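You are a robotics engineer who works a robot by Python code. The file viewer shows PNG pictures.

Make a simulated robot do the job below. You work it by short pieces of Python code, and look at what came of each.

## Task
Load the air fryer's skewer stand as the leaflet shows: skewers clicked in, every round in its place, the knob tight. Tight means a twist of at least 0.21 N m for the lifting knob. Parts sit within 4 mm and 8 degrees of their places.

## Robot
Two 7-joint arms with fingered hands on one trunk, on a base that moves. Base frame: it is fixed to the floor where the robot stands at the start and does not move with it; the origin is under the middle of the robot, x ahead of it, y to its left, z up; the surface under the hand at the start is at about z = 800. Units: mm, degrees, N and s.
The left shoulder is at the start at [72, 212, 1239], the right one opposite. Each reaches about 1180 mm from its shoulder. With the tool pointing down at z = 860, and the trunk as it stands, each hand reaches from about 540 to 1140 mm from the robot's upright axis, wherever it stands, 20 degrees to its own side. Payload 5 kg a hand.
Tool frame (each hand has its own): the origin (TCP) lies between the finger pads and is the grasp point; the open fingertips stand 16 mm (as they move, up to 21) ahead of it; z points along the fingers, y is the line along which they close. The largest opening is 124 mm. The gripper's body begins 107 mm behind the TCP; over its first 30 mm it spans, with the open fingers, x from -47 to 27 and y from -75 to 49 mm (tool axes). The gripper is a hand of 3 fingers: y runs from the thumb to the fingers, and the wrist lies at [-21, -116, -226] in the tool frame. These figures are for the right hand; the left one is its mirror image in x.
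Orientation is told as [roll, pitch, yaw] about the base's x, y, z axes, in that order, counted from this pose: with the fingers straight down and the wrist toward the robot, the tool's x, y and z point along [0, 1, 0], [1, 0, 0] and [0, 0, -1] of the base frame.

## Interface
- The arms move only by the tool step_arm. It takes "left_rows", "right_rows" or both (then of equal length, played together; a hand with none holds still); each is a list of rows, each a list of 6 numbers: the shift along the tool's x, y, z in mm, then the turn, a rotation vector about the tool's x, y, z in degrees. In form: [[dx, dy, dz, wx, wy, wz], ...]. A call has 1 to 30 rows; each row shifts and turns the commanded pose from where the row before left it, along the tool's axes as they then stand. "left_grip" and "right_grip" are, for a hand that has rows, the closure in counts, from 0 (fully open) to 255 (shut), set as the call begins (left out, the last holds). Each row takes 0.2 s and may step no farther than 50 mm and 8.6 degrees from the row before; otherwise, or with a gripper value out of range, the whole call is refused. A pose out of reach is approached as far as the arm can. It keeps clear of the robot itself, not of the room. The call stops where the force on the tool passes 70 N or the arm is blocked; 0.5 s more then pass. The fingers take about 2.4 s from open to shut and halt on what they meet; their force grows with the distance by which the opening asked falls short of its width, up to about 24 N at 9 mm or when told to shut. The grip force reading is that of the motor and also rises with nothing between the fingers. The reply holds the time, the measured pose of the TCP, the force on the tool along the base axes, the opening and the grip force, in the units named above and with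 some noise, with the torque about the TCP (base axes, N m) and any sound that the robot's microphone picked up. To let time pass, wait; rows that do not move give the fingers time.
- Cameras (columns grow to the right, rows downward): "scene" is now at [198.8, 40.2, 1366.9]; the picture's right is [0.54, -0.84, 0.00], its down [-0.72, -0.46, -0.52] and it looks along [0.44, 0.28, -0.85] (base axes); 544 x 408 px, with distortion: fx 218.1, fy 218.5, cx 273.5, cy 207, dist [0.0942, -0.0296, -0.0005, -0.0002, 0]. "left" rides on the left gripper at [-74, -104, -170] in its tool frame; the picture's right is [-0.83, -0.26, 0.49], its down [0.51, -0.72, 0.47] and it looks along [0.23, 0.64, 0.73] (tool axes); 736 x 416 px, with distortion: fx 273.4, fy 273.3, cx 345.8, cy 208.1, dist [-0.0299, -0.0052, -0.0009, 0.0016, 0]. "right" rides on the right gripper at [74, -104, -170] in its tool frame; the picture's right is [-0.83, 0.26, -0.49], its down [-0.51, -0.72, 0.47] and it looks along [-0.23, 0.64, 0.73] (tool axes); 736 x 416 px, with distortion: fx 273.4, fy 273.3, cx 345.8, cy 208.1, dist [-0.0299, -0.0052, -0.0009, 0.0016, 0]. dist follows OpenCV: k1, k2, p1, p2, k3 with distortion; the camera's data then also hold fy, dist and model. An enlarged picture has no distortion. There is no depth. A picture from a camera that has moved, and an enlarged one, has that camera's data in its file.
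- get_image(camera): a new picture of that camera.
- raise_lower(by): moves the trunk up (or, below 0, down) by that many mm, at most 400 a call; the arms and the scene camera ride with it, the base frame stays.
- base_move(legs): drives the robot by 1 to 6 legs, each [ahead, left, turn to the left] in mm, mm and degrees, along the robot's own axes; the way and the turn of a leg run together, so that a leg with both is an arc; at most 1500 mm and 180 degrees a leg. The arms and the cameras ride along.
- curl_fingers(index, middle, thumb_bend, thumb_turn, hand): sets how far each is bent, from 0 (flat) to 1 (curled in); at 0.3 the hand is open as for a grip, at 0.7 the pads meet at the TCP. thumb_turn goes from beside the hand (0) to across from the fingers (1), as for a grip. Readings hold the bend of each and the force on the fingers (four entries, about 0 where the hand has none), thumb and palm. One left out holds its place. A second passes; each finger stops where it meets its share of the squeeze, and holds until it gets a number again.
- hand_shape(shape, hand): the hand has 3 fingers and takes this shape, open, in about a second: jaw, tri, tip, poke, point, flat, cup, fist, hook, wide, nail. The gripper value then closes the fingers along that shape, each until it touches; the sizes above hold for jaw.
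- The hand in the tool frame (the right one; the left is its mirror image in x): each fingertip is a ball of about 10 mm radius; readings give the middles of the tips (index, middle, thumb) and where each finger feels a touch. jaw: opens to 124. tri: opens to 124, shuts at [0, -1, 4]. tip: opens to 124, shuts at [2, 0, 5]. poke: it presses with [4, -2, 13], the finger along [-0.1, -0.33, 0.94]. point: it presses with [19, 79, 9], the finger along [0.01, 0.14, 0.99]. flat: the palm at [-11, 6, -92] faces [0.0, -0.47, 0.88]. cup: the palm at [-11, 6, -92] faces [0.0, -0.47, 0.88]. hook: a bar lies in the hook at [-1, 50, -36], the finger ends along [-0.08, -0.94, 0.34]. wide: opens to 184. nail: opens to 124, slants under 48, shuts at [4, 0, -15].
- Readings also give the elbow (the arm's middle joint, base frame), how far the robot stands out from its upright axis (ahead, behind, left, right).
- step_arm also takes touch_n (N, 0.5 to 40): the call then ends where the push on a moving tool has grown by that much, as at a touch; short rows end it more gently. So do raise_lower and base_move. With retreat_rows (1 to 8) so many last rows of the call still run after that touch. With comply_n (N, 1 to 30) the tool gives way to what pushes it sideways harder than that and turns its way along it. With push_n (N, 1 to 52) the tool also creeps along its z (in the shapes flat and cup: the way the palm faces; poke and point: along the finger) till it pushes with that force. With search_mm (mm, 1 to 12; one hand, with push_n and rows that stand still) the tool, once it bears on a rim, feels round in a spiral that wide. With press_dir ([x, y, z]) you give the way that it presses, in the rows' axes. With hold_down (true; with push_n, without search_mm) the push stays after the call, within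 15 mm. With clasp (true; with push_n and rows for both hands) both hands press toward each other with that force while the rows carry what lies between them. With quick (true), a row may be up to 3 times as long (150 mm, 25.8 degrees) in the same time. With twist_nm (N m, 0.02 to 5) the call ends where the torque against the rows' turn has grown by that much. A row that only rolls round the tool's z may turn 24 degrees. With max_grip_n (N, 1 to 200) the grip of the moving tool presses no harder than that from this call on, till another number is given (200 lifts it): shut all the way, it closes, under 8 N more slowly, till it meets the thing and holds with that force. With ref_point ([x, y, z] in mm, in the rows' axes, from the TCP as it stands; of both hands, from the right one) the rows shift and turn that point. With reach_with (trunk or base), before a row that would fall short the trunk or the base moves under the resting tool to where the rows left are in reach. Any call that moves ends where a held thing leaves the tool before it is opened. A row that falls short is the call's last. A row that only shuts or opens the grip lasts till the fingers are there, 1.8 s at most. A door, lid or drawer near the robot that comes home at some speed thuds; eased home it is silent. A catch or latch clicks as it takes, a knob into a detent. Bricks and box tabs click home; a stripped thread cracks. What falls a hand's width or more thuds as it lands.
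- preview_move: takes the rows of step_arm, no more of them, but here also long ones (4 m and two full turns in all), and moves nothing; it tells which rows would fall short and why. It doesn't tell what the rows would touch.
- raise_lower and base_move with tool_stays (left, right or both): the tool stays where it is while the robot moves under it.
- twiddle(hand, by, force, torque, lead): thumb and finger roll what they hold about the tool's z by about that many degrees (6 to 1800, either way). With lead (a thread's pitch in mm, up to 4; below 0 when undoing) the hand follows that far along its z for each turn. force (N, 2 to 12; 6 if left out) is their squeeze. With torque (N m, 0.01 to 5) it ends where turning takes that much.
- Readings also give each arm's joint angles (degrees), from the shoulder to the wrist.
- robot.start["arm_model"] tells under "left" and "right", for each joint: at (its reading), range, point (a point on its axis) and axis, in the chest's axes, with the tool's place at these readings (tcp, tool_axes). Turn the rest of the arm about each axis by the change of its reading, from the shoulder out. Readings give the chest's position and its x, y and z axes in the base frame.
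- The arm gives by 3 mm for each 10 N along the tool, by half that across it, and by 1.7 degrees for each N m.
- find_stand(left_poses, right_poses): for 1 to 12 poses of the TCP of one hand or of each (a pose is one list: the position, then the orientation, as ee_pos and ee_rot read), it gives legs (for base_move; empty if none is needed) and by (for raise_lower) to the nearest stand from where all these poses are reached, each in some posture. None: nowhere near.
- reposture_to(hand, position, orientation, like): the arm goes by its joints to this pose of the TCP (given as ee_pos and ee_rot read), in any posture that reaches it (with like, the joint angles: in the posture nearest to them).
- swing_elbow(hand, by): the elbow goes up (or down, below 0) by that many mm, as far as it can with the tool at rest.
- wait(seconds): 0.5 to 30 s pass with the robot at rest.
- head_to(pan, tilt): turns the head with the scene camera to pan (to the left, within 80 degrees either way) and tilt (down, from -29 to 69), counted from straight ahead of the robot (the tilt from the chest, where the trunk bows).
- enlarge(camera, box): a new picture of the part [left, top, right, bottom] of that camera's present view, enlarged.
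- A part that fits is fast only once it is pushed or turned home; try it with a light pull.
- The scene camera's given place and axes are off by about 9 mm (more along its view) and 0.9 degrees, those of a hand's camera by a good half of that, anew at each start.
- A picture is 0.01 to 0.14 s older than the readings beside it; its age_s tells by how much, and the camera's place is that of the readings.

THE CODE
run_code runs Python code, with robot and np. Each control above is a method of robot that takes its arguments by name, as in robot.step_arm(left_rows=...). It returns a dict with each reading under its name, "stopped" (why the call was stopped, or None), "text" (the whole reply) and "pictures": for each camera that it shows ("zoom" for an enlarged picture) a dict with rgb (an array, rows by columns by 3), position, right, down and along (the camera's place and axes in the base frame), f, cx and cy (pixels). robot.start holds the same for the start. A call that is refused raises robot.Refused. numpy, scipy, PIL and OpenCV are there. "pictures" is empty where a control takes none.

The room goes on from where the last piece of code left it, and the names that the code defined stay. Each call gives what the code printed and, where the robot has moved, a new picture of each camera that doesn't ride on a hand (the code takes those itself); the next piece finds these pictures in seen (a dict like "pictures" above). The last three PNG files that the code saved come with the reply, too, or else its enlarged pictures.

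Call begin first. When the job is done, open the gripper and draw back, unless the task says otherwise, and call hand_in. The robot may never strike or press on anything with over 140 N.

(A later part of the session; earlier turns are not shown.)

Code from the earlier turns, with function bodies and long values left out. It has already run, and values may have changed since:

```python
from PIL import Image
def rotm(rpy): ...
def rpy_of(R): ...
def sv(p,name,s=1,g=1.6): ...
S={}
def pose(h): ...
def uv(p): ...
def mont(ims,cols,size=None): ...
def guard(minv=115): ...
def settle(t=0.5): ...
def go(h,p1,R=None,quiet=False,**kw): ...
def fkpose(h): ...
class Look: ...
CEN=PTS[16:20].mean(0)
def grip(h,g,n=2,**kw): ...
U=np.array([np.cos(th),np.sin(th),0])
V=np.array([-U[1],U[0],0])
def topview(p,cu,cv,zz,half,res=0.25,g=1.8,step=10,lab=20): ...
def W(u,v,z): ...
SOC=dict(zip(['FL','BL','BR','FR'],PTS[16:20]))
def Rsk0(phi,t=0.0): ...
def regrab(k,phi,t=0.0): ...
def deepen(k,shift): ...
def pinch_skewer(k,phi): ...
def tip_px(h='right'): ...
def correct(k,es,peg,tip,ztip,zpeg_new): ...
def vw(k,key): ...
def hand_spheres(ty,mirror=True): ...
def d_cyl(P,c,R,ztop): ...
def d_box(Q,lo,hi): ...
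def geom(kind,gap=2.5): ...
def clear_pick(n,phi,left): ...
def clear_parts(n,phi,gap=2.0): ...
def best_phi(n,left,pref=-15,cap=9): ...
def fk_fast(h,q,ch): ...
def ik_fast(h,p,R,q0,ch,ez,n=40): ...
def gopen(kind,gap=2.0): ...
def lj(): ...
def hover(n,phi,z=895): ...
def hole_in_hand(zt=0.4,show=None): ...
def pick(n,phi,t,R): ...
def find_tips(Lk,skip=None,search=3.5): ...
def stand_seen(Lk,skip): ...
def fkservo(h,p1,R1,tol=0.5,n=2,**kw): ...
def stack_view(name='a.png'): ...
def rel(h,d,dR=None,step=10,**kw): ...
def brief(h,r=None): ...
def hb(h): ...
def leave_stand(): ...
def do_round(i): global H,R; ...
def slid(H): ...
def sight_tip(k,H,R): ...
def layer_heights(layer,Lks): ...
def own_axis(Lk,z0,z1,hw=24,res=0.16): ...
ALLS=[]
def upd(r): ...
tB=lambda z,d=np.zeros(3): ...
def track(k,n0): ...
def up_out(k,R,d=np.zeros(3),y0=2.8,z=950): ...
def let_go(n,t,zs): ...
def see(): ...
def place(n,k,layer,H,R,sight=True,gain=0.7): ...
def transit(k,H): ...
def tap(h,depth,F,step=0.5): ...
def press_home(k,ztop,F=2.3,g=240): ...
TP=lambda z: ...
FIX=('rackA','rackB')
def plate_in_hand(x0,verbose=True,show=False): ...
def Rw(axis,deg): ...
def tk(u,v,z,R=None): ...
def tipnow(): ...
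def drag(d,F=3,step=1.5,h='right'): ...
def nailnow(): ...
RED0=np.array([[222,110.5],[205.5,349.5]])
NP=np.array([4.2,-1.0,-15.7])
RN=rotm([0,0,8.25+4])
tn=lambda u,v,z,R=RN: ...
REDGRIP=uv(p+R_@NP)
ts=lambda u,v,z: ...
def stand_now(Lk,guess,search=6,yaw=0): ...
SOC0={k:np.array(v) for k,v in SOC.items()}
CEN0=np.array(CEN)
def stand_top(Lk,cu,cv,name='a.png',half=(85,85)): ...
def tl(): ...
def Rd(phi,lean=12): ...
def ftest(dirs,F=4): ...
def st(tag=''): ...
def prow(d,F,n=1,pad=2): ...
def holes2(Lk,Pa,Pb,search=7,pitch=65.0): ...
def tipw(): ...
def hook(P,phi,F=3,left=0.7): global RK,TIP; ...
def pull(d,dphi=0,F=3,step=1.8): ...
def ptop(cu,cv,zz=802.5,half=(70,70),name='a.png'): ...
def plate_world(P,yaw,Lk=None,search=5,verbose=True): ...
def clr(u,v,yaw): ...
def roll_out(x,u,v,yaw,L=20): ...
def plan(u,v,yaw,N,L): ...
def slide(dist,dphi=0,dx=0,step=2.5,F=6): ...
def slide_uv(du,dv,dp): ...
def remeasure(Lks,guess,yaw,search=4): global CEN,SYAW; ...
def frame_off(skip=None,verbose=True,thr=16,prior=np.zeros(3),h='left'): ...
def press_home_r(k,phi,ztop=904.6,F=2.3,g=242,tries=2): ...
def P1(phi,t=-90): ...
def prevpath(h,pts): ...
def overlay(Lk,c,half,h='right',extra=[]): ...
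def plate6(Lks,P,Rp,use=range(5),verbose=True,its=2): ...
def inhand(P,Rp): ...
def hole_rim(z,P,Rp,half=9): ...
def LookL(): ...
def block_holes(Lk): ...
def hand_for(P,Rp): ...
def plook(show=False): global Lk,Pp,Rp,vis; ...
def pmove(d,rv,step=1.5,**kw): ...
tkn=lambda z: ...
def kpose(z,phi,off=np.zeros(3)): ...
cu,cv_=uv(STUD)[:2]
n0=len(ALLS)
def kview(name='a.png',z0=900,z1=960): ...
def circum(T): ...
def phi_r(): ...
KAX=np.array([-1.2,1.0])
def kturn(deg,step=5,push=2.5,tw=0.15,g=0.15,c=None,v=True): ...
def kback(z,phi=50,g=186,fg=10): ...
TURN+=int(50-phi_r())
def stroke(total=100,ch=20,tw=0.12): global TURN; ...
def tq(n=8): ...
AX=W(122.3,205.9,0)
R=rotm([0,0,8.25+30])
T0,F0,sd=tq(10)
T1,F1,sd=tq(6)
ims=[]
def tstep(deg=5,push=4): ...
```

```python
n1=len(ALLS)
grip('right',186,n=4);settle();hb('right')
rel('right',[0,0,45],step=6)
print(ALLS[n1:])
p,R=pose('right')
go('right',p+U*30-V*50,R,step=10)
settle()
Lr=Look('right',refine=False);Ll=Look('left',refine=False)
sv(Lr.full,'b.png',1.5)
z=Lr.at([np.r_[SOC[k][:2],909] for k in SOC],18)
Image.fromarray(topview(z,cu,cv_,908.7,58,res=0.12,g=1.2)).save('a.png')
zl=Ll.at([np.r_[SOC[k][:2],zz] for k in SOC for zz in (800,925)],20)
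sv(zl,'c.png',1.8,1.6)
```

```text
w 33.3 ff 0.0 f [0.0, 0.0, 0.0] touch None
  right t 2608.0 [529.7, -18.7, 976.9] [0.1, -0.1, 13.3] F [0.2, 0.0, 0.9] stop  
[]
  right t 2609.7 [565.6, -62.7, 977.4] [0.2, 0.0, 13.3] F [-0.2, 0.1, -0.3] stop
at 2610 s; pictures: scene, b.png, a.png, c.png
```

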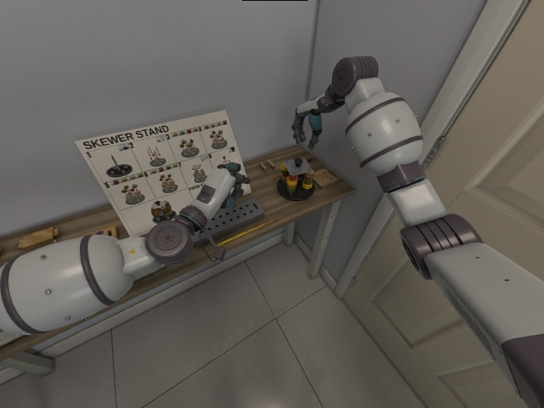

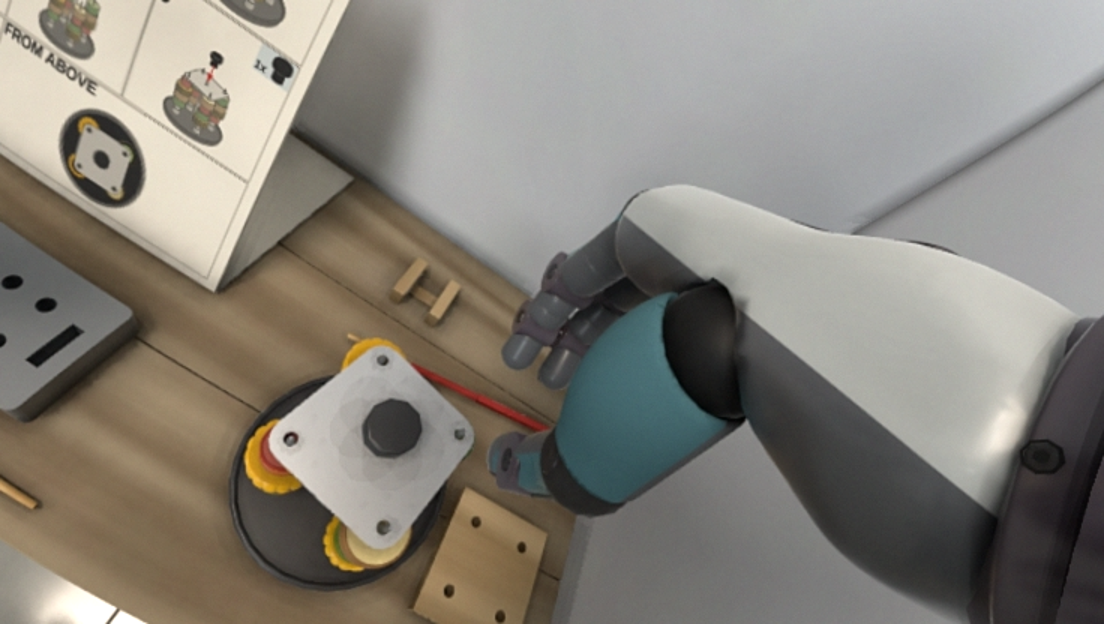

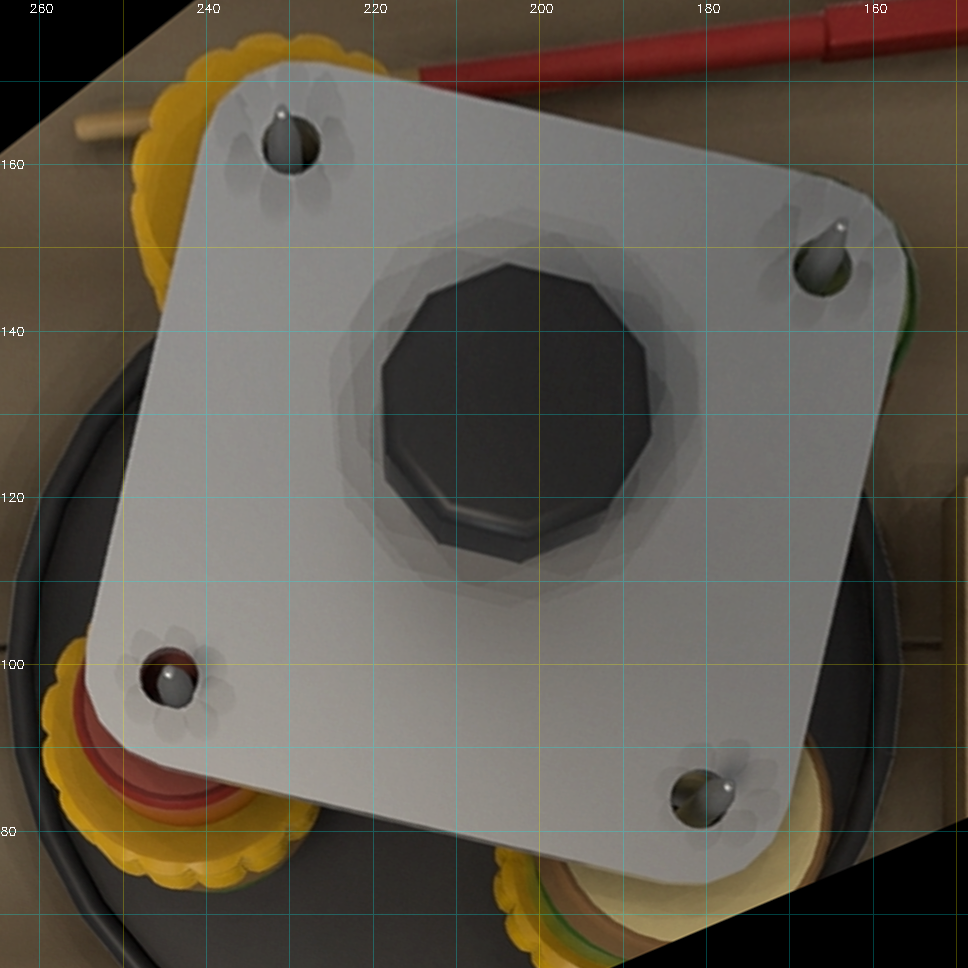

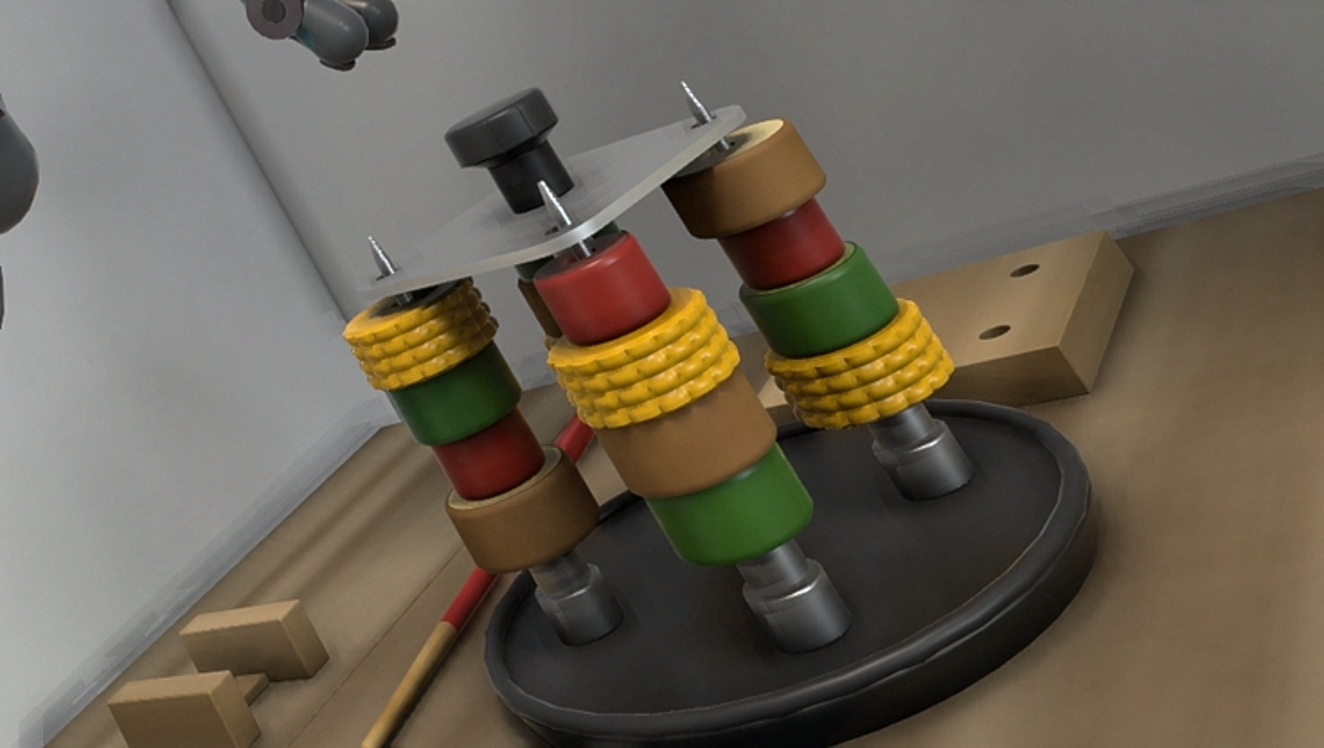

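```python
print(uv(CEN),uv(CEN0),SYAW,{k:uv(SOC0[k]) for k in SOC0})
print(REDGRIP,RED0,NP);
```

```text
[121.39 206.85  22.97] [107.19 258.12  22.97] -10.972199508083083 {'FL': array([ 74.58, 290.59,  22.97]), 'BL': array([139.67, 290.72,  22.97]), 'BR': array([139.8 , 225.65,  22.97]), 'FR': array([ 74.71, 225.5 ,  22.97])}
[238.27  95.99  12.59] [[222.  110.5]
 [205.5 349.5]] [  4.2  -1.  -15.7]
at 2610 s; pictures: none, as the robot has not moved
```

```python
n1=len(ALLS)
R=rotm([0,0,8.25+5])
go('right',np.r_[AX[:2],965]-R@np.r_[KAX,0],R,step=8,grip=184)
go('right',np.r_[AX[:2],945]-R@np.r_[KAX,0],R,step=3,touch_n=3)
go('right',np.r_[AX[:2],934]-R@np.r_[KAX,0],R,step=2,touch_n=3)
settle();hb('right');print(uv(fkpose('right')[0]+R@np.r_[KAX,0]))
grip('right',255,n=6,max_grip_n=200);settle(1.0);hb('right');print(S['right_mean force'])
for i in range(4):
    rel('right',[0,0,1.5],step=0.5,quiet=True);settle();print(fkpose('right')[0].round(1),S['right_mean force'],S['right_wrist_torque'],S['right_grip_width'],ALLS[n1:])
hb('right')
Ll=Look('left',refine=False)
zl=Ll.at([np.r_[SOC[k][:2],zz] for k in SOC for zz in (790,940)],30)
sv(zl,'c.png',1.6,1.6)
```

```text
right t 2612.2 [528.2, -22.1, 964.0] [0.1, -0.1, 13.2] F [0.2, 0.5, 0.5] stop  
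  right t 2614.0 [528.6, -19.3, 945.4] [0.2, 0.0, 13.2] F [-0.3, -0.1, -0.6] stop  
  right t 2615.6 [529.1, -19.1, 933.9] [-0.3, 0.4, 13.3] F [-0.5, 0.2, -0.8] stop  
  w 33.8 ff 0.2 f [0.0, 0.1, 0.0] touch None
[121.56 206.19 135.75]
  w 18.3 ff 17.0 f [5.2, 10.3, 16.1] touch [[8.2, 11.3, 4.4], [-8.5, 14.3, 6.4], [-1.7, -13.9, 4.6]]
[-0.29, 0.51, -0.03]
[528.2 -18.5 933.8] [-3.15, 1.63, 0.66] [0.01, 0.04, 0.07] 18.4 []
[528.5 -18.4 934.8] [-3.53, 1.16, -2.84] [0.02, 0.04, 0.08] 18.0 []
[528.6 -19.7 935. ] [-1.88, 1.09, -6.27] [0.05, 0.01, 0.02] 17.4 []
[526.7 -18.4 934.3] [-1.48, 1.15, -9.37] [0.04, 0.0, -0.03] 17.1 []
  w 17.1 ff 24.1 f [7.4, 13.4, 20.8] touch [[7.6, 12.0, 4.7], [-9.2, 13.5, 5.4], [-1.3, -13.5, 3.7]]
at 2624 s; pictures: scene, c.png
```

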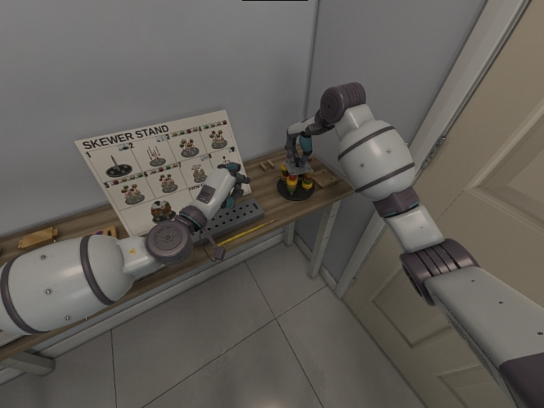

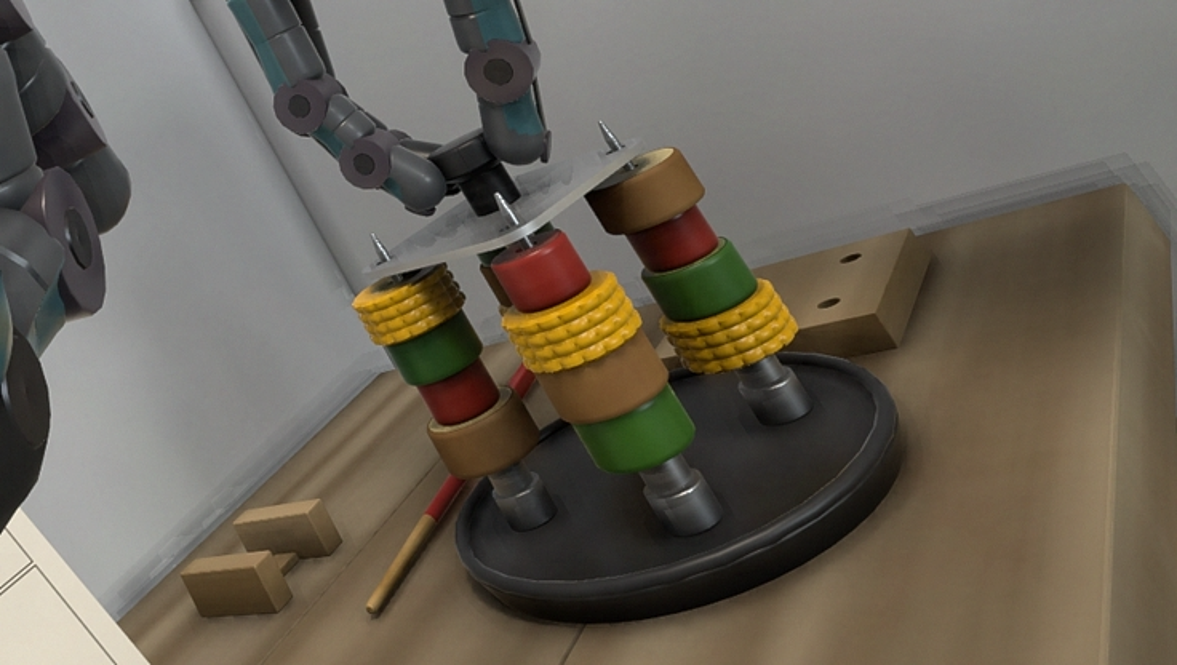

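```python
for i in range(3):
    rel('right',[0,0,1.2],step=0.6,quiet=True);settle();print(fkpose('right')[0].round(1),S['right_mean force'],S['right_wrist_torque'],S['right_grip_width'],ALLS[n1:])
hb('right')
kview(z0=900,z1=945)
```

```text
[527.8 -18.3 935.6] [-0.79, 0.32, -12.4] [0.04, -0.05, 0.0] 16.9 []
[529.8 -18.5 935.9] [-0.04, -0.38, -15.33] [0.03, -0.02, 0.0] 16.8 []
[529.3 -17.7 936.5] [-0.06, 0.14, -16.68] [0.05, 0.0, 0.0] 16.6 []
  w 16.6 ff 23.3 f [7.8, 16.8, 19.4] touch [[7.6, 10.9, 5.4], [-9.5, 14.2, 6.1], [-1.8, -14.2, 3.4]]
e1 [[-0.76 -0.64  0.  ]]
at 2628 s; pictures: scene, a.png
```

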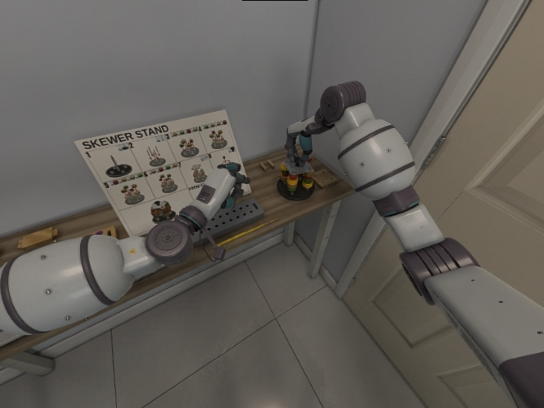

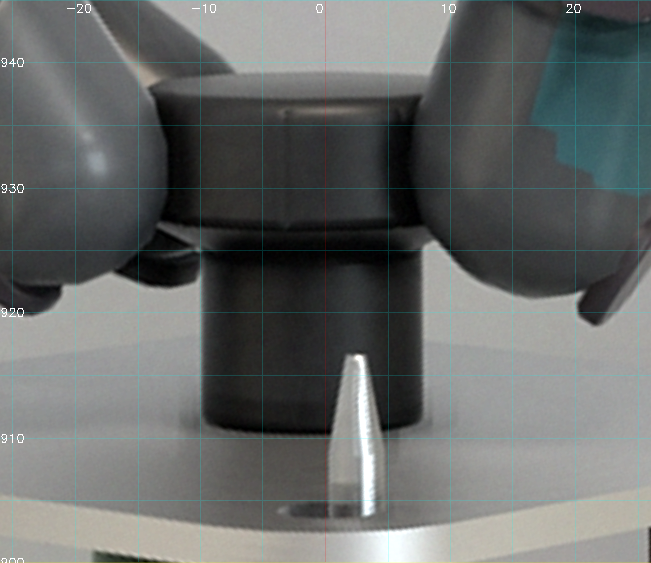

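```python
p,R=pose('right')
d=-15.1*U+51.6*V;ROT=9.0
n=14;rows=[];Rc=R.copy()
w=np.sin(np.linspace(0,np.pi,n+2)[1:-1])**0.7;w/=w.sum()
for i in range(n):
    rows.append(list(Rc.T@(d*w[i]))+[0,0,-ROT*w[i]]);Rc=Rc@Rw([0,0,1],-ROT*w[i])
r=upd(robot.step_arm(right_rows=[[float(x) for x in a] for a in rows]+[[0]*6]*2,ref_point=[float(KAX[0]),float(KAX[1]),0.]))
brief('right',r);print(S['right_mean force'],ALLS[n1:])
for i in range(12):
    Fz=S['right_mean force'][2]
    if Fz>-1.5: break
    dz=min(2.0,max(0.5,-Fz*0.25))
    upd(robot.step_arm(right_rows=[[0,0,dz/4,0,0,0]]*4+[[0]*6]*3));print(fkpose('right')[0].round(1),S['right_mean force'],S['right_wrist_torque'],ALLS[n1:])
hb('right');pf,Rf=fkpose('right');print(uv(pf+Rf@np.r_[KAX,0]),phi_r())
```

```text
right t 2632.5 [505.0, 29.8, 942.8] [-0.1, 0.2, 22.5] F [0.6, 0.4, -17.0] stop  
[-0.13, -0.03, -16.84] []
[505.1  30.4 940.9] [0.14, 0.16, -17.16] [0.0, -0.03, -0.01] []
[504.5  31.  938.4] [0.13, -0.26, -16.77] [0.04, -0.01, 0.04] []
[505.4  30.2 938.1] [-0.29, 0.19, -15.9] [0.04, -0.04, 0.0] []
[505.6  30.2 936.8] [-0.42, 0.27, -13.21] [0.0, -0.03, 0.02] []
[506.7  29.9 935.9] [0.85, 0.1, -7.82] [0.0, -0.04, 0.0] []
[506.3  30.2 935.1] [2.11, -1.2, -2.84] [0.02, -0.06, 0.0] []
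[505.   31.5 935.1] [0.81, -0.21, 0.23] [0.0, -0.03, 0.05] []
  w 16.2 ff 23.9 f [10.1, 17.5, 23.0] touch [[7.2, 10.6, 4.9], [-9.1, 14.2, 6.2], [-2.2, -12.5, 3.4]]
[106.57 259.79 136.56] 14.55
at 2643 s; pictures: scene
```

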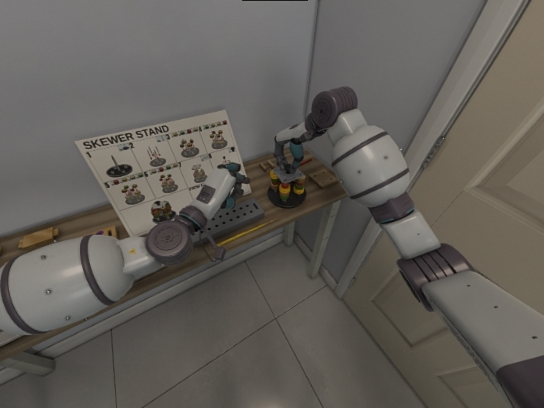

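```python
upd(robot.step_arm(right_rows=[[0,0,0.25,0,0,0]]*2))
grip('right',184,n=5);settle();hb('right')
rel('right',[0,0,50],step=6)
p,R=pose('right');R=rotm([0,0,8.25+4])
go('right',W(165,200,990),R,step=10)
settle();print(ALLS[n1:])
Lr=Look('right',keys=FIX,verbose=True)
sv(Lr.full,'b.png',1.5)
z=Lr.at([W(107+a,258+b,909) for a in (-33,33) for b in (-33,33)],18)
Image.fromarray(topview(z,107,258,908.7,58,res=0.12,g=1.2)).save('a.png')
remeasure([Lr],W(106.6,259.5,800),0,search=5)
```

```text
w 34.4 ff 0.3 f [0.1, 0.0, 0.1] touch None
  right t 2650.3 [505.7, 29.6, 980.5] [-0.1, 0.3, 22.7] F [-0.1, -0.1, 0.7] stop  
  right t 2652.6 [572.4, -20.4, 989.6] [-0.3, -0.2, 11.9] F [0.1, 0.2, 0.8] stop  
[]
right landmarks 3 rms 0.01 d [-0.03  0.    0.01  0.01  0.14 -0.21]
{'FL': ([74.1, 289.4], 41), 'BL': ([139.0, 289.7], 25), 'BR': ([139.4, 224.8], 21), 'FR': ([74.4, 224.5], 22)}
stand [106.73 257.11] yaw 0.13 res [-0.09  0.06  0.09  0.11  0.04 -0.06 -0.04 -0.11]
at 2653 s; pictures: scene, b.png, a.png
```

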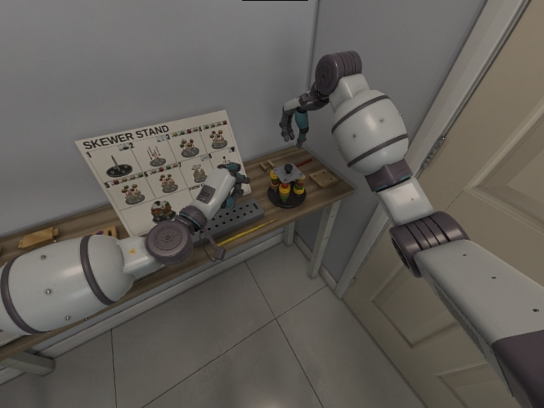

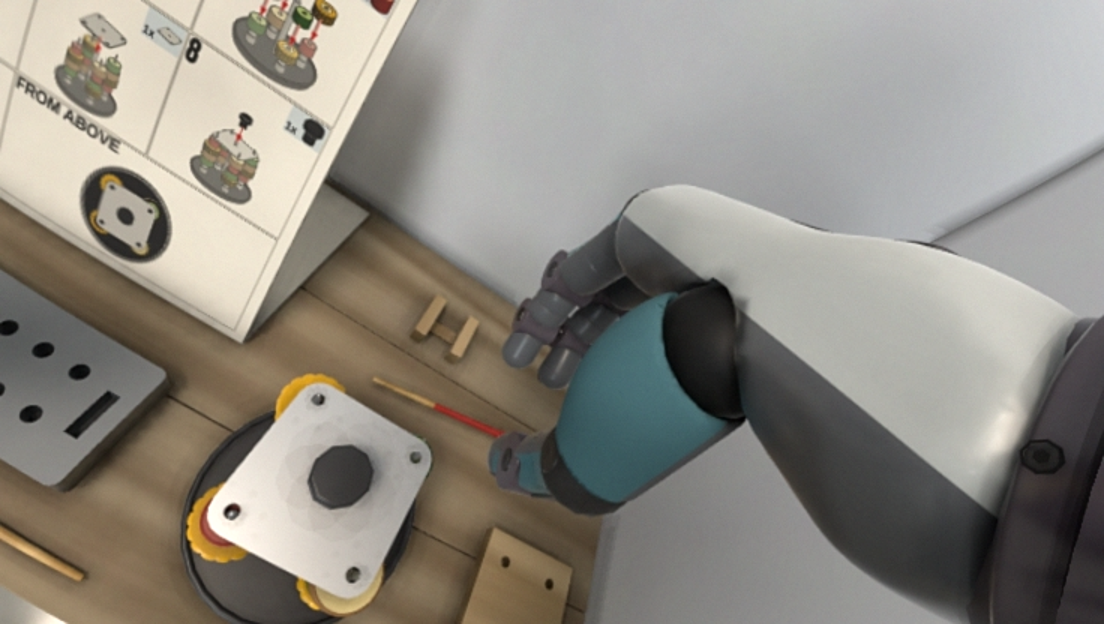

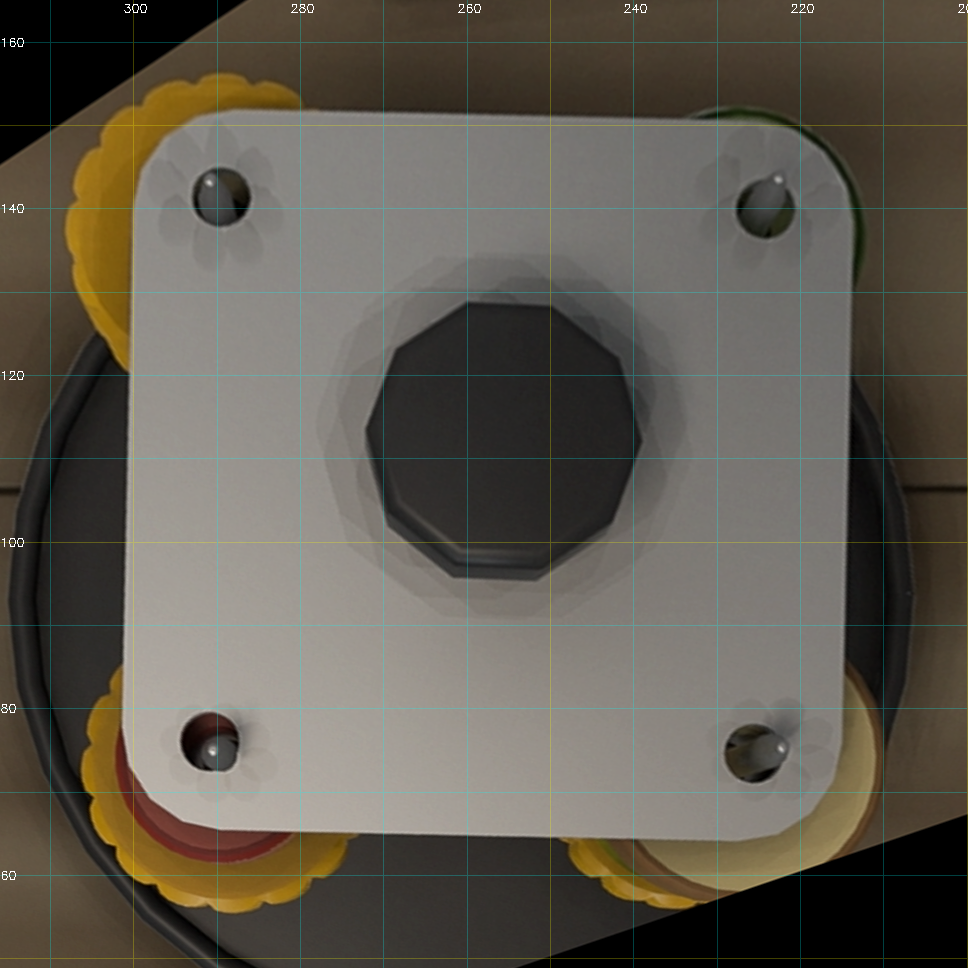

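```python
n1=len(ALLS)
print(rpy_of(RN) if 'RN' in globals() else None)
RN=rotm([0,0,8.25+4]);tn=lambda u,v,z,R=RN:W(u,v,z)-R@NP
go('right',W(236,105,1010),RN,step=12);guard(135)
upd(robot.hand_shape(shape='nail',hand='right'));grip('right',215,n=8,max_grip_n=200)
print(S['right_fingertips'],S['right_grip_width'],uv(S['right_elbow']))
go('right',tn(238,98,875),RN,step=8,touch_n=4);guard(135)
settle()
Lr=Look('right',refine=False)
sv(Lr.full,'b.png',1.5)
z=Lr.at([W(246,33,805),W(215,272,805)],25)
Image.fromarray(topview(Lr.full,232,150,803,140,res=0.3,g=1.5)).save('a.png');print(ALLS[n1:])
```

```text
[ 0.    0.   12.25]
  right t 2655.6 [658.1, -102.2, 1010.8] [0.2, 0.2, 12.5] F [-1.2, -0.2, 0.2] stop  
[[4.5, 20.5, -15.4], [-13.7, -4.0, -57.0], [3.2, -20.8, -17.2]] 19.4 [-273.32  193.82  280.1 ]
  right t 2666.9 [661.4, -114.8, 857.3] [0.1, 0.1, 12.5] F [-0.2, 1.5, -0.2] stop  
[]
at 2667 s; pictures: scene, b.png, a.png
```

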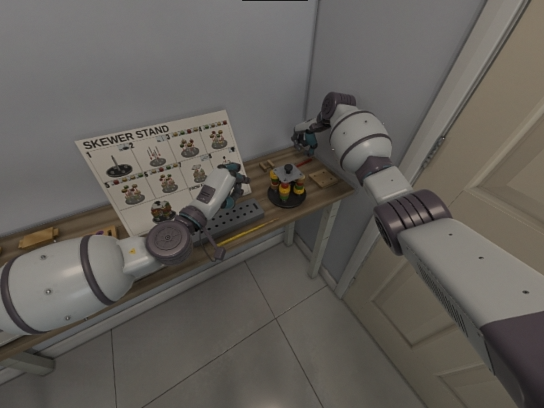

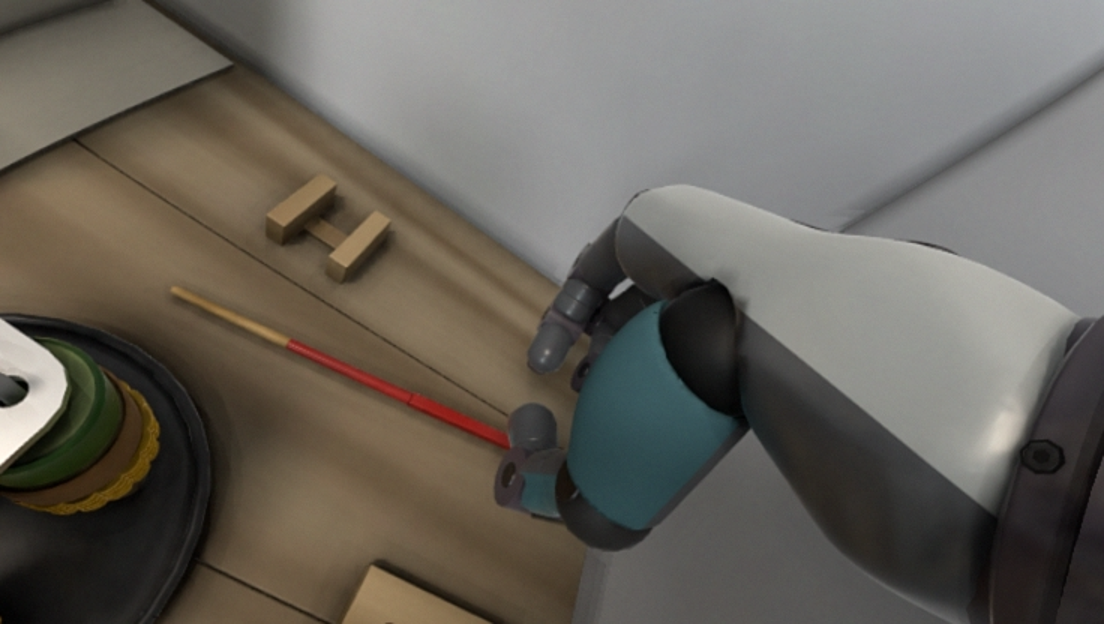

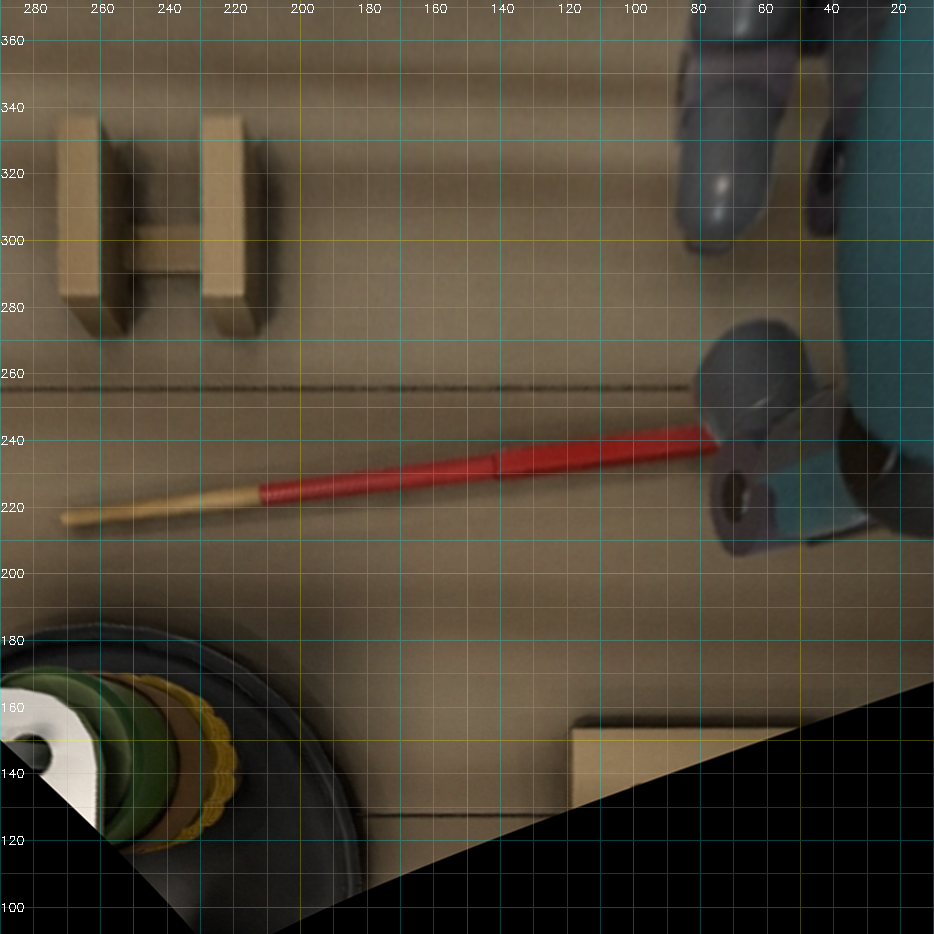

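```python
def chop(u0,v0,u1,v1,rot):
    go('right',tn(u0,v0,822),RN,step=6,touch_n=3,quiet=True,grip=215,max_grip_n=200);guard(135)
    r=go('right',tn(u0,v0,806),RN,step=1.5,touch_n=2,quiet=True);p,R=pose('right');print('touch',uv(p+R@NP),r['stopped'])
    if not r['stopped']: return False
    upd(robot.step_arm(right_rows=[[0]*6]*3,push_n=2.5))
    upd(robot.step_arm(right_rows=[[0]*6]*10,push_n=2.5,right_grip=255,max_grip_n=5));hb('right')
    rel('right',[0,0,2.8],step=1,quiet=True);settle();hb('right');print(S['right_mean force'])
    if S['right_grip_width']<2: return False
    p,R=pose('right');R1=Rw([0,0,1],rot)@R
    r=go('right',p+R@NP+(u1-u0)*U+(v1-v0)*V-R1@NP,R1,step=4,touch_n=4);hb('right')
    rel('right',[0,0,-1.5],step=1,quiet=True,touch_n=2)
    grip('right',215,n=5,max_grip_n=200)
    rel('right',[0,0,22],step=5,quiet=True);return True
print(chop(237.5,98,228.5,137,-1.75),ALLS[n1:])
Lr=Look('right',refine=False)
Image.fromarray(topview(Lr.full,222,210,803,140,res=0.3,g=1.5)).save('a.png')
Ll=Look('left',refine=False);sv(Ll.at([W(107,258,930),W(230,140,810),W(120,200,1000)],40),'b.png',1.5)
```

```text
right t 2672.7 [660.8, -114.3, 795.3] [0.2, -0.1, 12.2] F [-0.2, -0.3, -0.2] stop stopped in row 11 (right hand): the force on the tool changed by as mu 
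touch [237.25  98.11  12.51] stopped in row 11 (right hand): the force on the tool changed by as much as was asked; the commanded pose now lies on the row's line, as far along as the tool got
  w 1.3 ff 5.1 f [5.8, 0.1, 4.0] touch [[4.4, 3.2, -7.4], None, [3.6, -5.0, -11.6]]
  w 0.3 ff 5.0 f [3.2, 0.1, 3.3] touch [[0.2, 1.7, -6.1], None, [0.1, -5.1, -7.3]]
[-0.19, 0.28, 0.11]
False []
at 2678 s; pictures: scene, a.png, b.png
```

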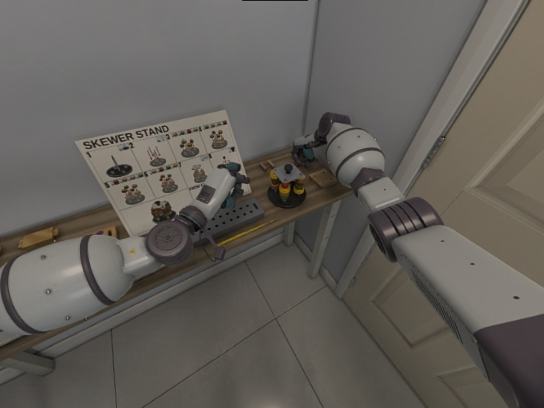

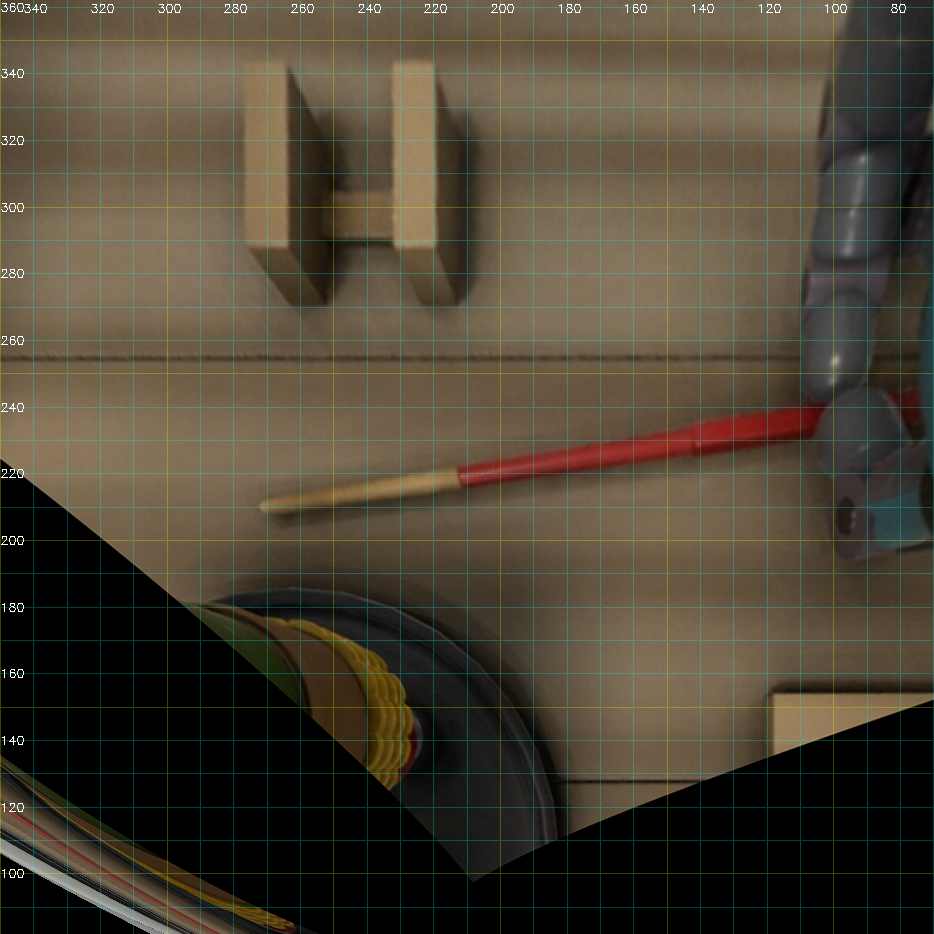

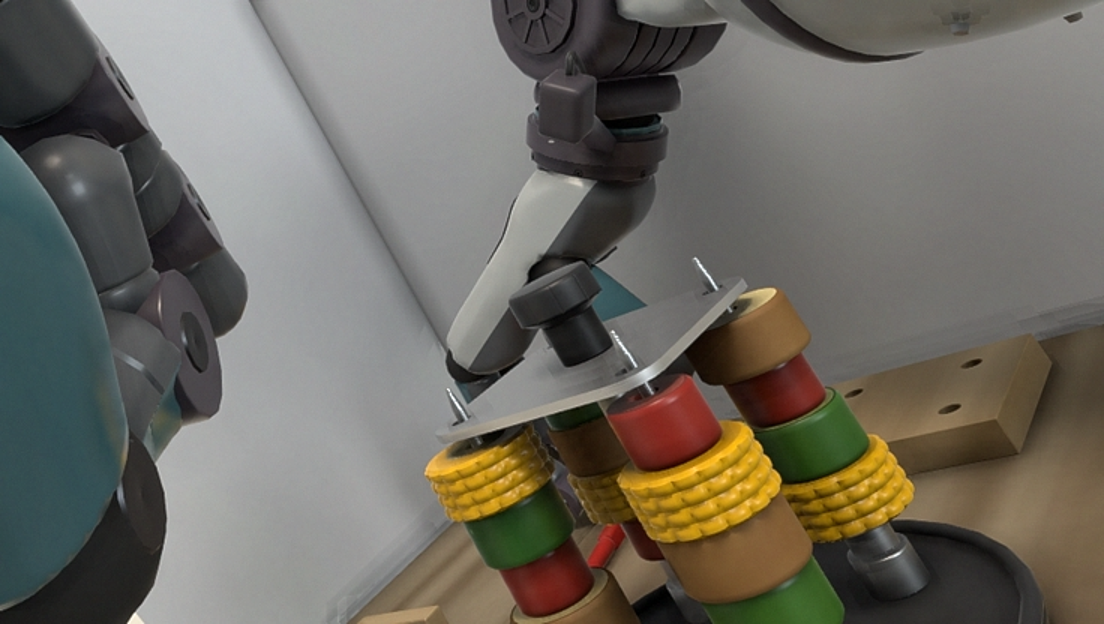

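```python
def chop2(du,dv,rot):
    p,R=pose('right');R1=Rw([0,0,1],rot)@R
    r=go('right',p+R@NP+du*U+dv*V-R1@NP,R1,step=4,touch_n=4);hb('right')
    rel('right',[0,0,-1.5],step=1,quiet=True,touch_n=2)
    grip('right',215,n=5,max_grip_n=200)
    rel('right',[0,0,22],step=5,quiet=True)
chop2(-7,40,-2.5);print(ALLS[n1:])
settle()
Lr=Look('right',refine=False)
Image.fromarray(topview(Lr.full,222,200,803,140,res=0.3,g=1.5)).save('a.png')
```

```text
right t 2680.7 [649.8, -75.4, 796.6] [-0.2, -0.2, 9.7] F [-0.5, -0.5, -0.5] stop  
  w 0.0 ff 5.4 f [2.9, 0.1, 3.1] touch [[0.1, 1.7, -7.8], None, [0.0, -4.2, -7.3]]
[]
at 2685 s; pictures: scene, a.png
```

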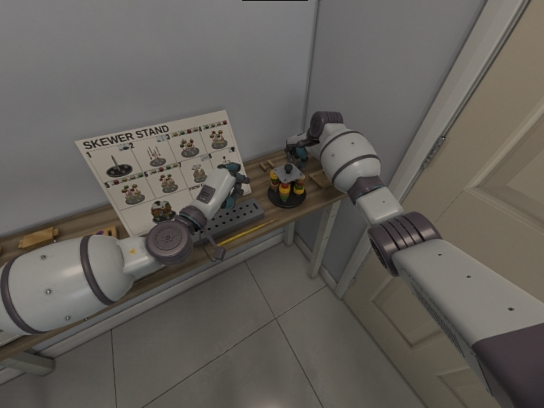

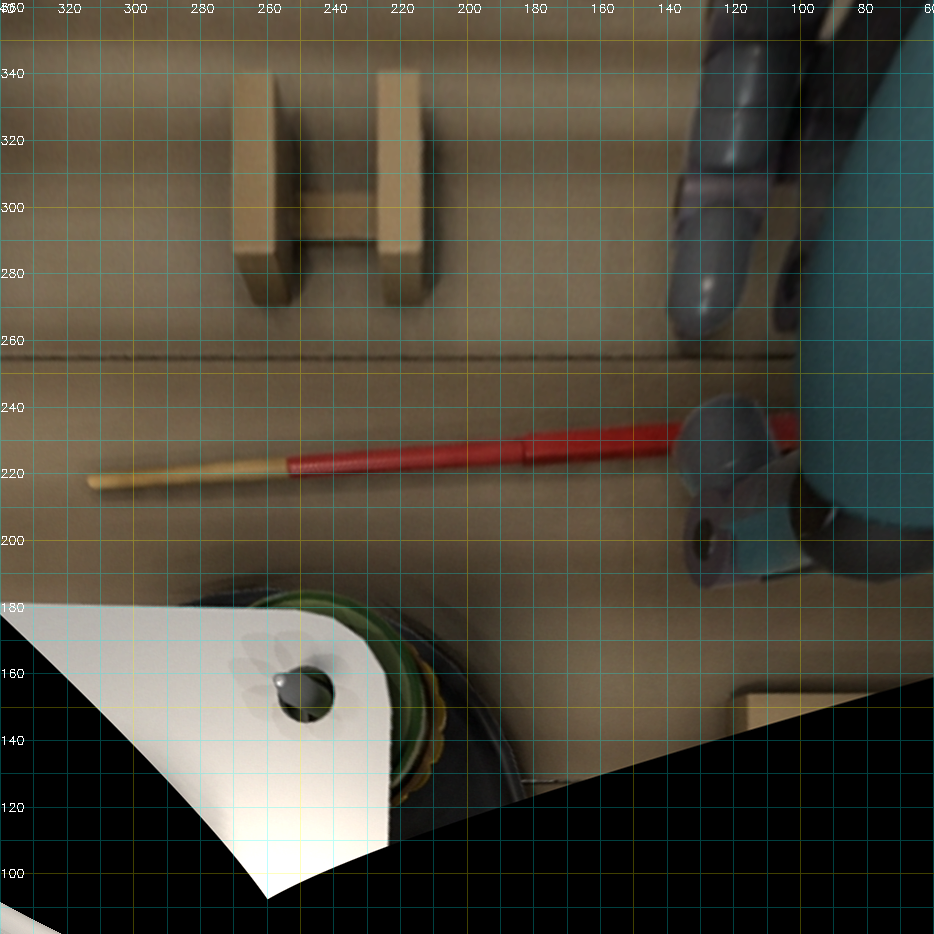

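```python
u0,v0=233,104
go('right',tn(u0,v0,830),RN,step=6,touch_n=3,quiet=True);guard(135)
go('right',tn(u0,v0,820),RN,step=4,touch_n=3,quiet=True)
r=go('right',tn(u0,v0,806),RN,step=1.5,touch_n=2,quiet=True);p,R=pose('right');print('touch',uv(p+R@NP),bool(r['stopped']))
assert r['stopped'] and uv(p+R@NP)[2]<15
upd(robot.step_arm(right_rows=[[0]*6]*3,push_n=2.5))
upd(robot.step_arm(right_rows=[[0]*6]*10,push_n=2.5,right_grip=255,max_grip_n=5));hb('right')
rel('right',[0,0,2.8],step=1,quiet=True);settle();hb('right')
chop2(-12,35,0);print(ALLS[n1:])
rel('right',[0,0,60],step=8,quiet=True)
go('right',W(236,105,1010),RN,step=12);guard(135);settle()
Lr=Look('right',keys=FIX)
Image.fromarray(topview(Lr.full,212,230,803,140,res=0.3,g=1.5)).save('a.png');print(ALLS[n1:])
```

```text
right t 2690.8 [657.0, -109.1, 795.7] [-0.2, -0.3, 12.5] F [-0.4, 0.4, 1.6] stop stopped in row 10 (right hand): the force on the tool changed by as mu 
touch [234.15 103.9   12.88] True
  w 3.1 ff 5.3 f [5.1, 0.1, 3.4] touch [[6.0, 2.3, -8.8], None, [3.1, -4.6, -12.7]]
  w 2.8 ff 4.7 f [2.5, 0.0, 2.8] touch [[2.0, 2.0, -8.5], None, [0.4, -4.7, -8.6]]
  right t 2698.1 [639.9, -76.1, 796.2] [-0.2, -0.2, 12.5] F [-0.6, -0.4, 0.3] stop  
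  w 1.1 ff 5.2 f [3.2, 0.1, 3.4] touch [[2.4, 2.2, -6.1], None, [1.6, -4.4, -7.9]]
  right t 2699.3 [640.0, -75.8, 796.2] [-0.2, -0.2, 12.6] F [0.5, 0.1, -0.4] stop stopped in row 2 (right hand): the force on the tool changed by as muc 
[]
  right t 2707.7 [657.3, -104.1, 1009.2] [0.3, 0.2, 12.2] F [0.4, -0.9, -0.2] stop  
right no landmarks
[]
at 2708 s; pictures: scene, a.png
```

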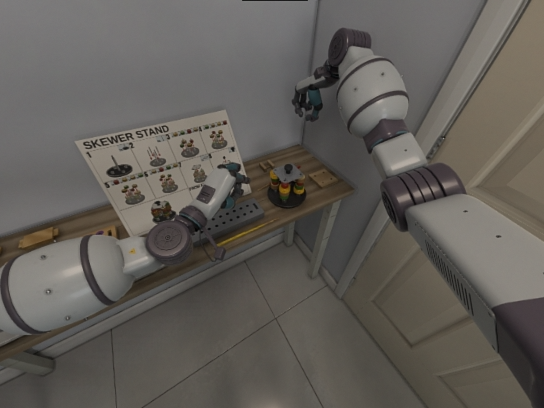

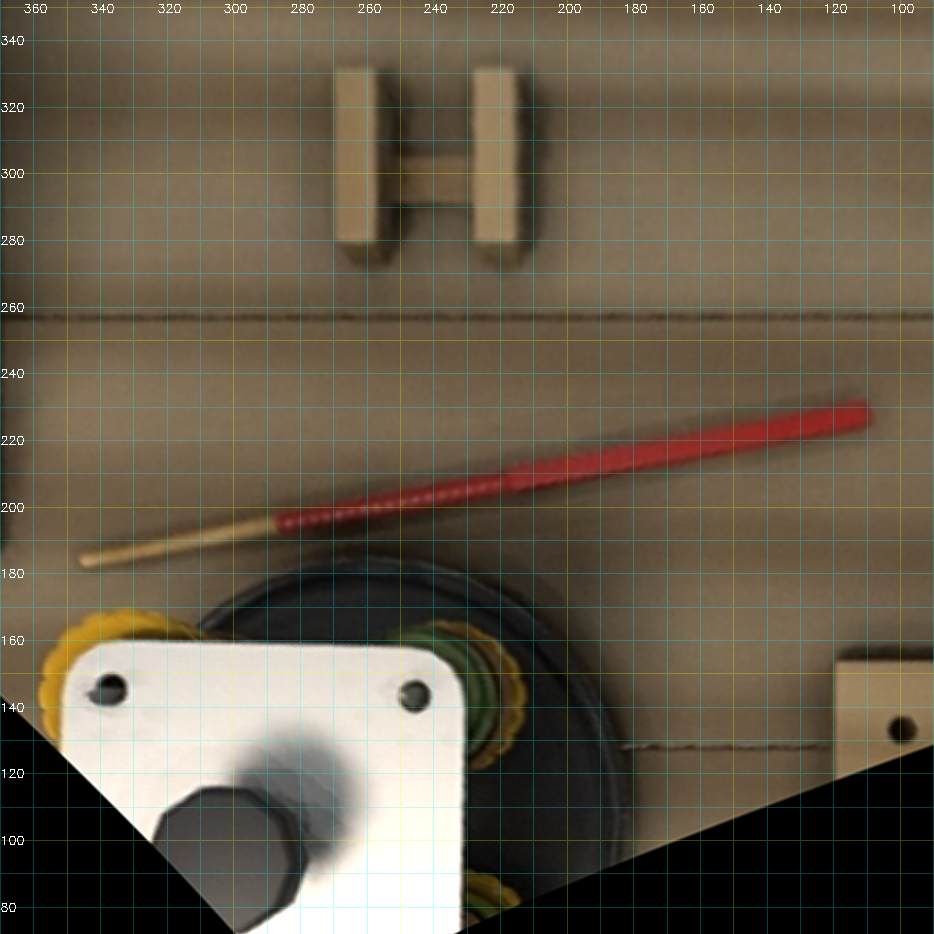

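```python
upd(robot.hand_shape(shape='tri',hand='right'));grip('right',184,n=8,max_grip_n=200);print(S['right_fingertips'],ALLS[n1:])
TIPL=np.array([-4.1,0.6,4.3])
def RSide(th=-78,yaw=8): return Rw([0,0,1],yaw)@Rw(U,th)@rotm([0,0,8.25])
RS=RSide();print(rpy_of(RS),'finger dir',uv(W(0,0,798.5)+RS@[0.1,-0.33,0.94]),'wrist',uv(W(88,311,908)+RS@([21,-116,-226]-TIPL)),'cam',uv(W(88,311,908)+RS@([-74,-104,-170]-TIPL)))
tl=lambda u,v,z,R=None:W(u,v,z)-(RS if R is None else R)@TIPL
prevpath('left',[(tl(60,420,985),RS),(tl(88,345,930),RS),(tl(88,311,908),RS)])
```

```text
[[12.0, 26.6, 5.0], [-12.6, 26.2, 4.6], [-0.4, -27.7, 3.5]] []
[-78.     0.    16.25] finger dir [-0.2  -0.94 -0.29] wrist [-59.54 523.02 132.83] cam [-37.29 450.88 214.11]
19 every row is in reach
left fingertips at the last pose, as now bent (base frame): [[481.0, 80.0, 908.0], [459.0, 139.0, 904.0], [462.0, 128.0, 923.0]]
at 2713 s; pictures: scene
```

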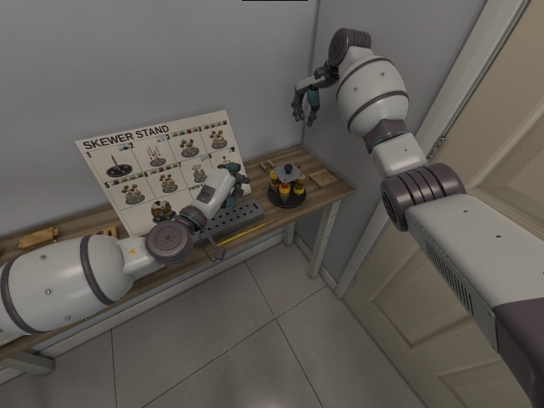

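```python
go('left',tl(70,430,990),RS,step=12,astep=5);print(uv(S['left_elbow']),S['left_joint angles'])
go('left',tl(88,365,935),RS,step=8,touch_n=4)
go('left',tl(88,345,909),RS,step=5,touch_n=3);settle();print(uv(S['left_elbow']),S['left_joint angles'])
RK=rotm([0,0,8.25+30]);AX=W(107.3,257.6,0)
go('right',W(150,215,1000),rotm([0,0,8.25+15]),step=12);guard(135)
go('right',np.r_[AX[:2],975]-RK@np.r_[KAX,0],RK,step=8,astep=4);guard(135);settle()
Lr=Look('right',keys=FIX);Ll=Look('left',refine=False)
sv(Lr.full,'b.png',1.5);sv(Ll.full,'a.png',1.5);print(ALLS[n1:])
```

```text
left t 2716.7 [444.1, 200.1, 987.5] [-78.1, 0.2, 16.3] F [-0.3, 0.8, -0.2] stop  
[-106.52 1079.36  163.8 ] [60.9, 48.1, -56.9, 126.0, -14.5, -48.8, 152.2]
  left t 2720.5 [472.1, 136.9, 930.9] [-77.7, -0.1, 16.2] F [0.8, -1.4, -0.1] stop  
  left t 2722.4 [474.2, 116.1, 905.5] [-78.1, 0.2, 16.2] F [0.2, -0.2, -1.1] stop  
[-130.67  992.93   96.3 ] [57.6, 34.5, -56.3, 111.3, -22.2, -43.3, 150.0]
  right t 2725.7 [556.9, -5.5, 1001.4] [-0.2, -0.2, 22.8] F [-0.2, 0.1, -0.7] stop  
  right t 2727.9 [505.3, 28.9, 974.6] [0.0, -0.4, 38.5] F [0.3, 0.1, -0.4] stop  
[]
at 2728 s; pictures: scene, b.png, a.png
```

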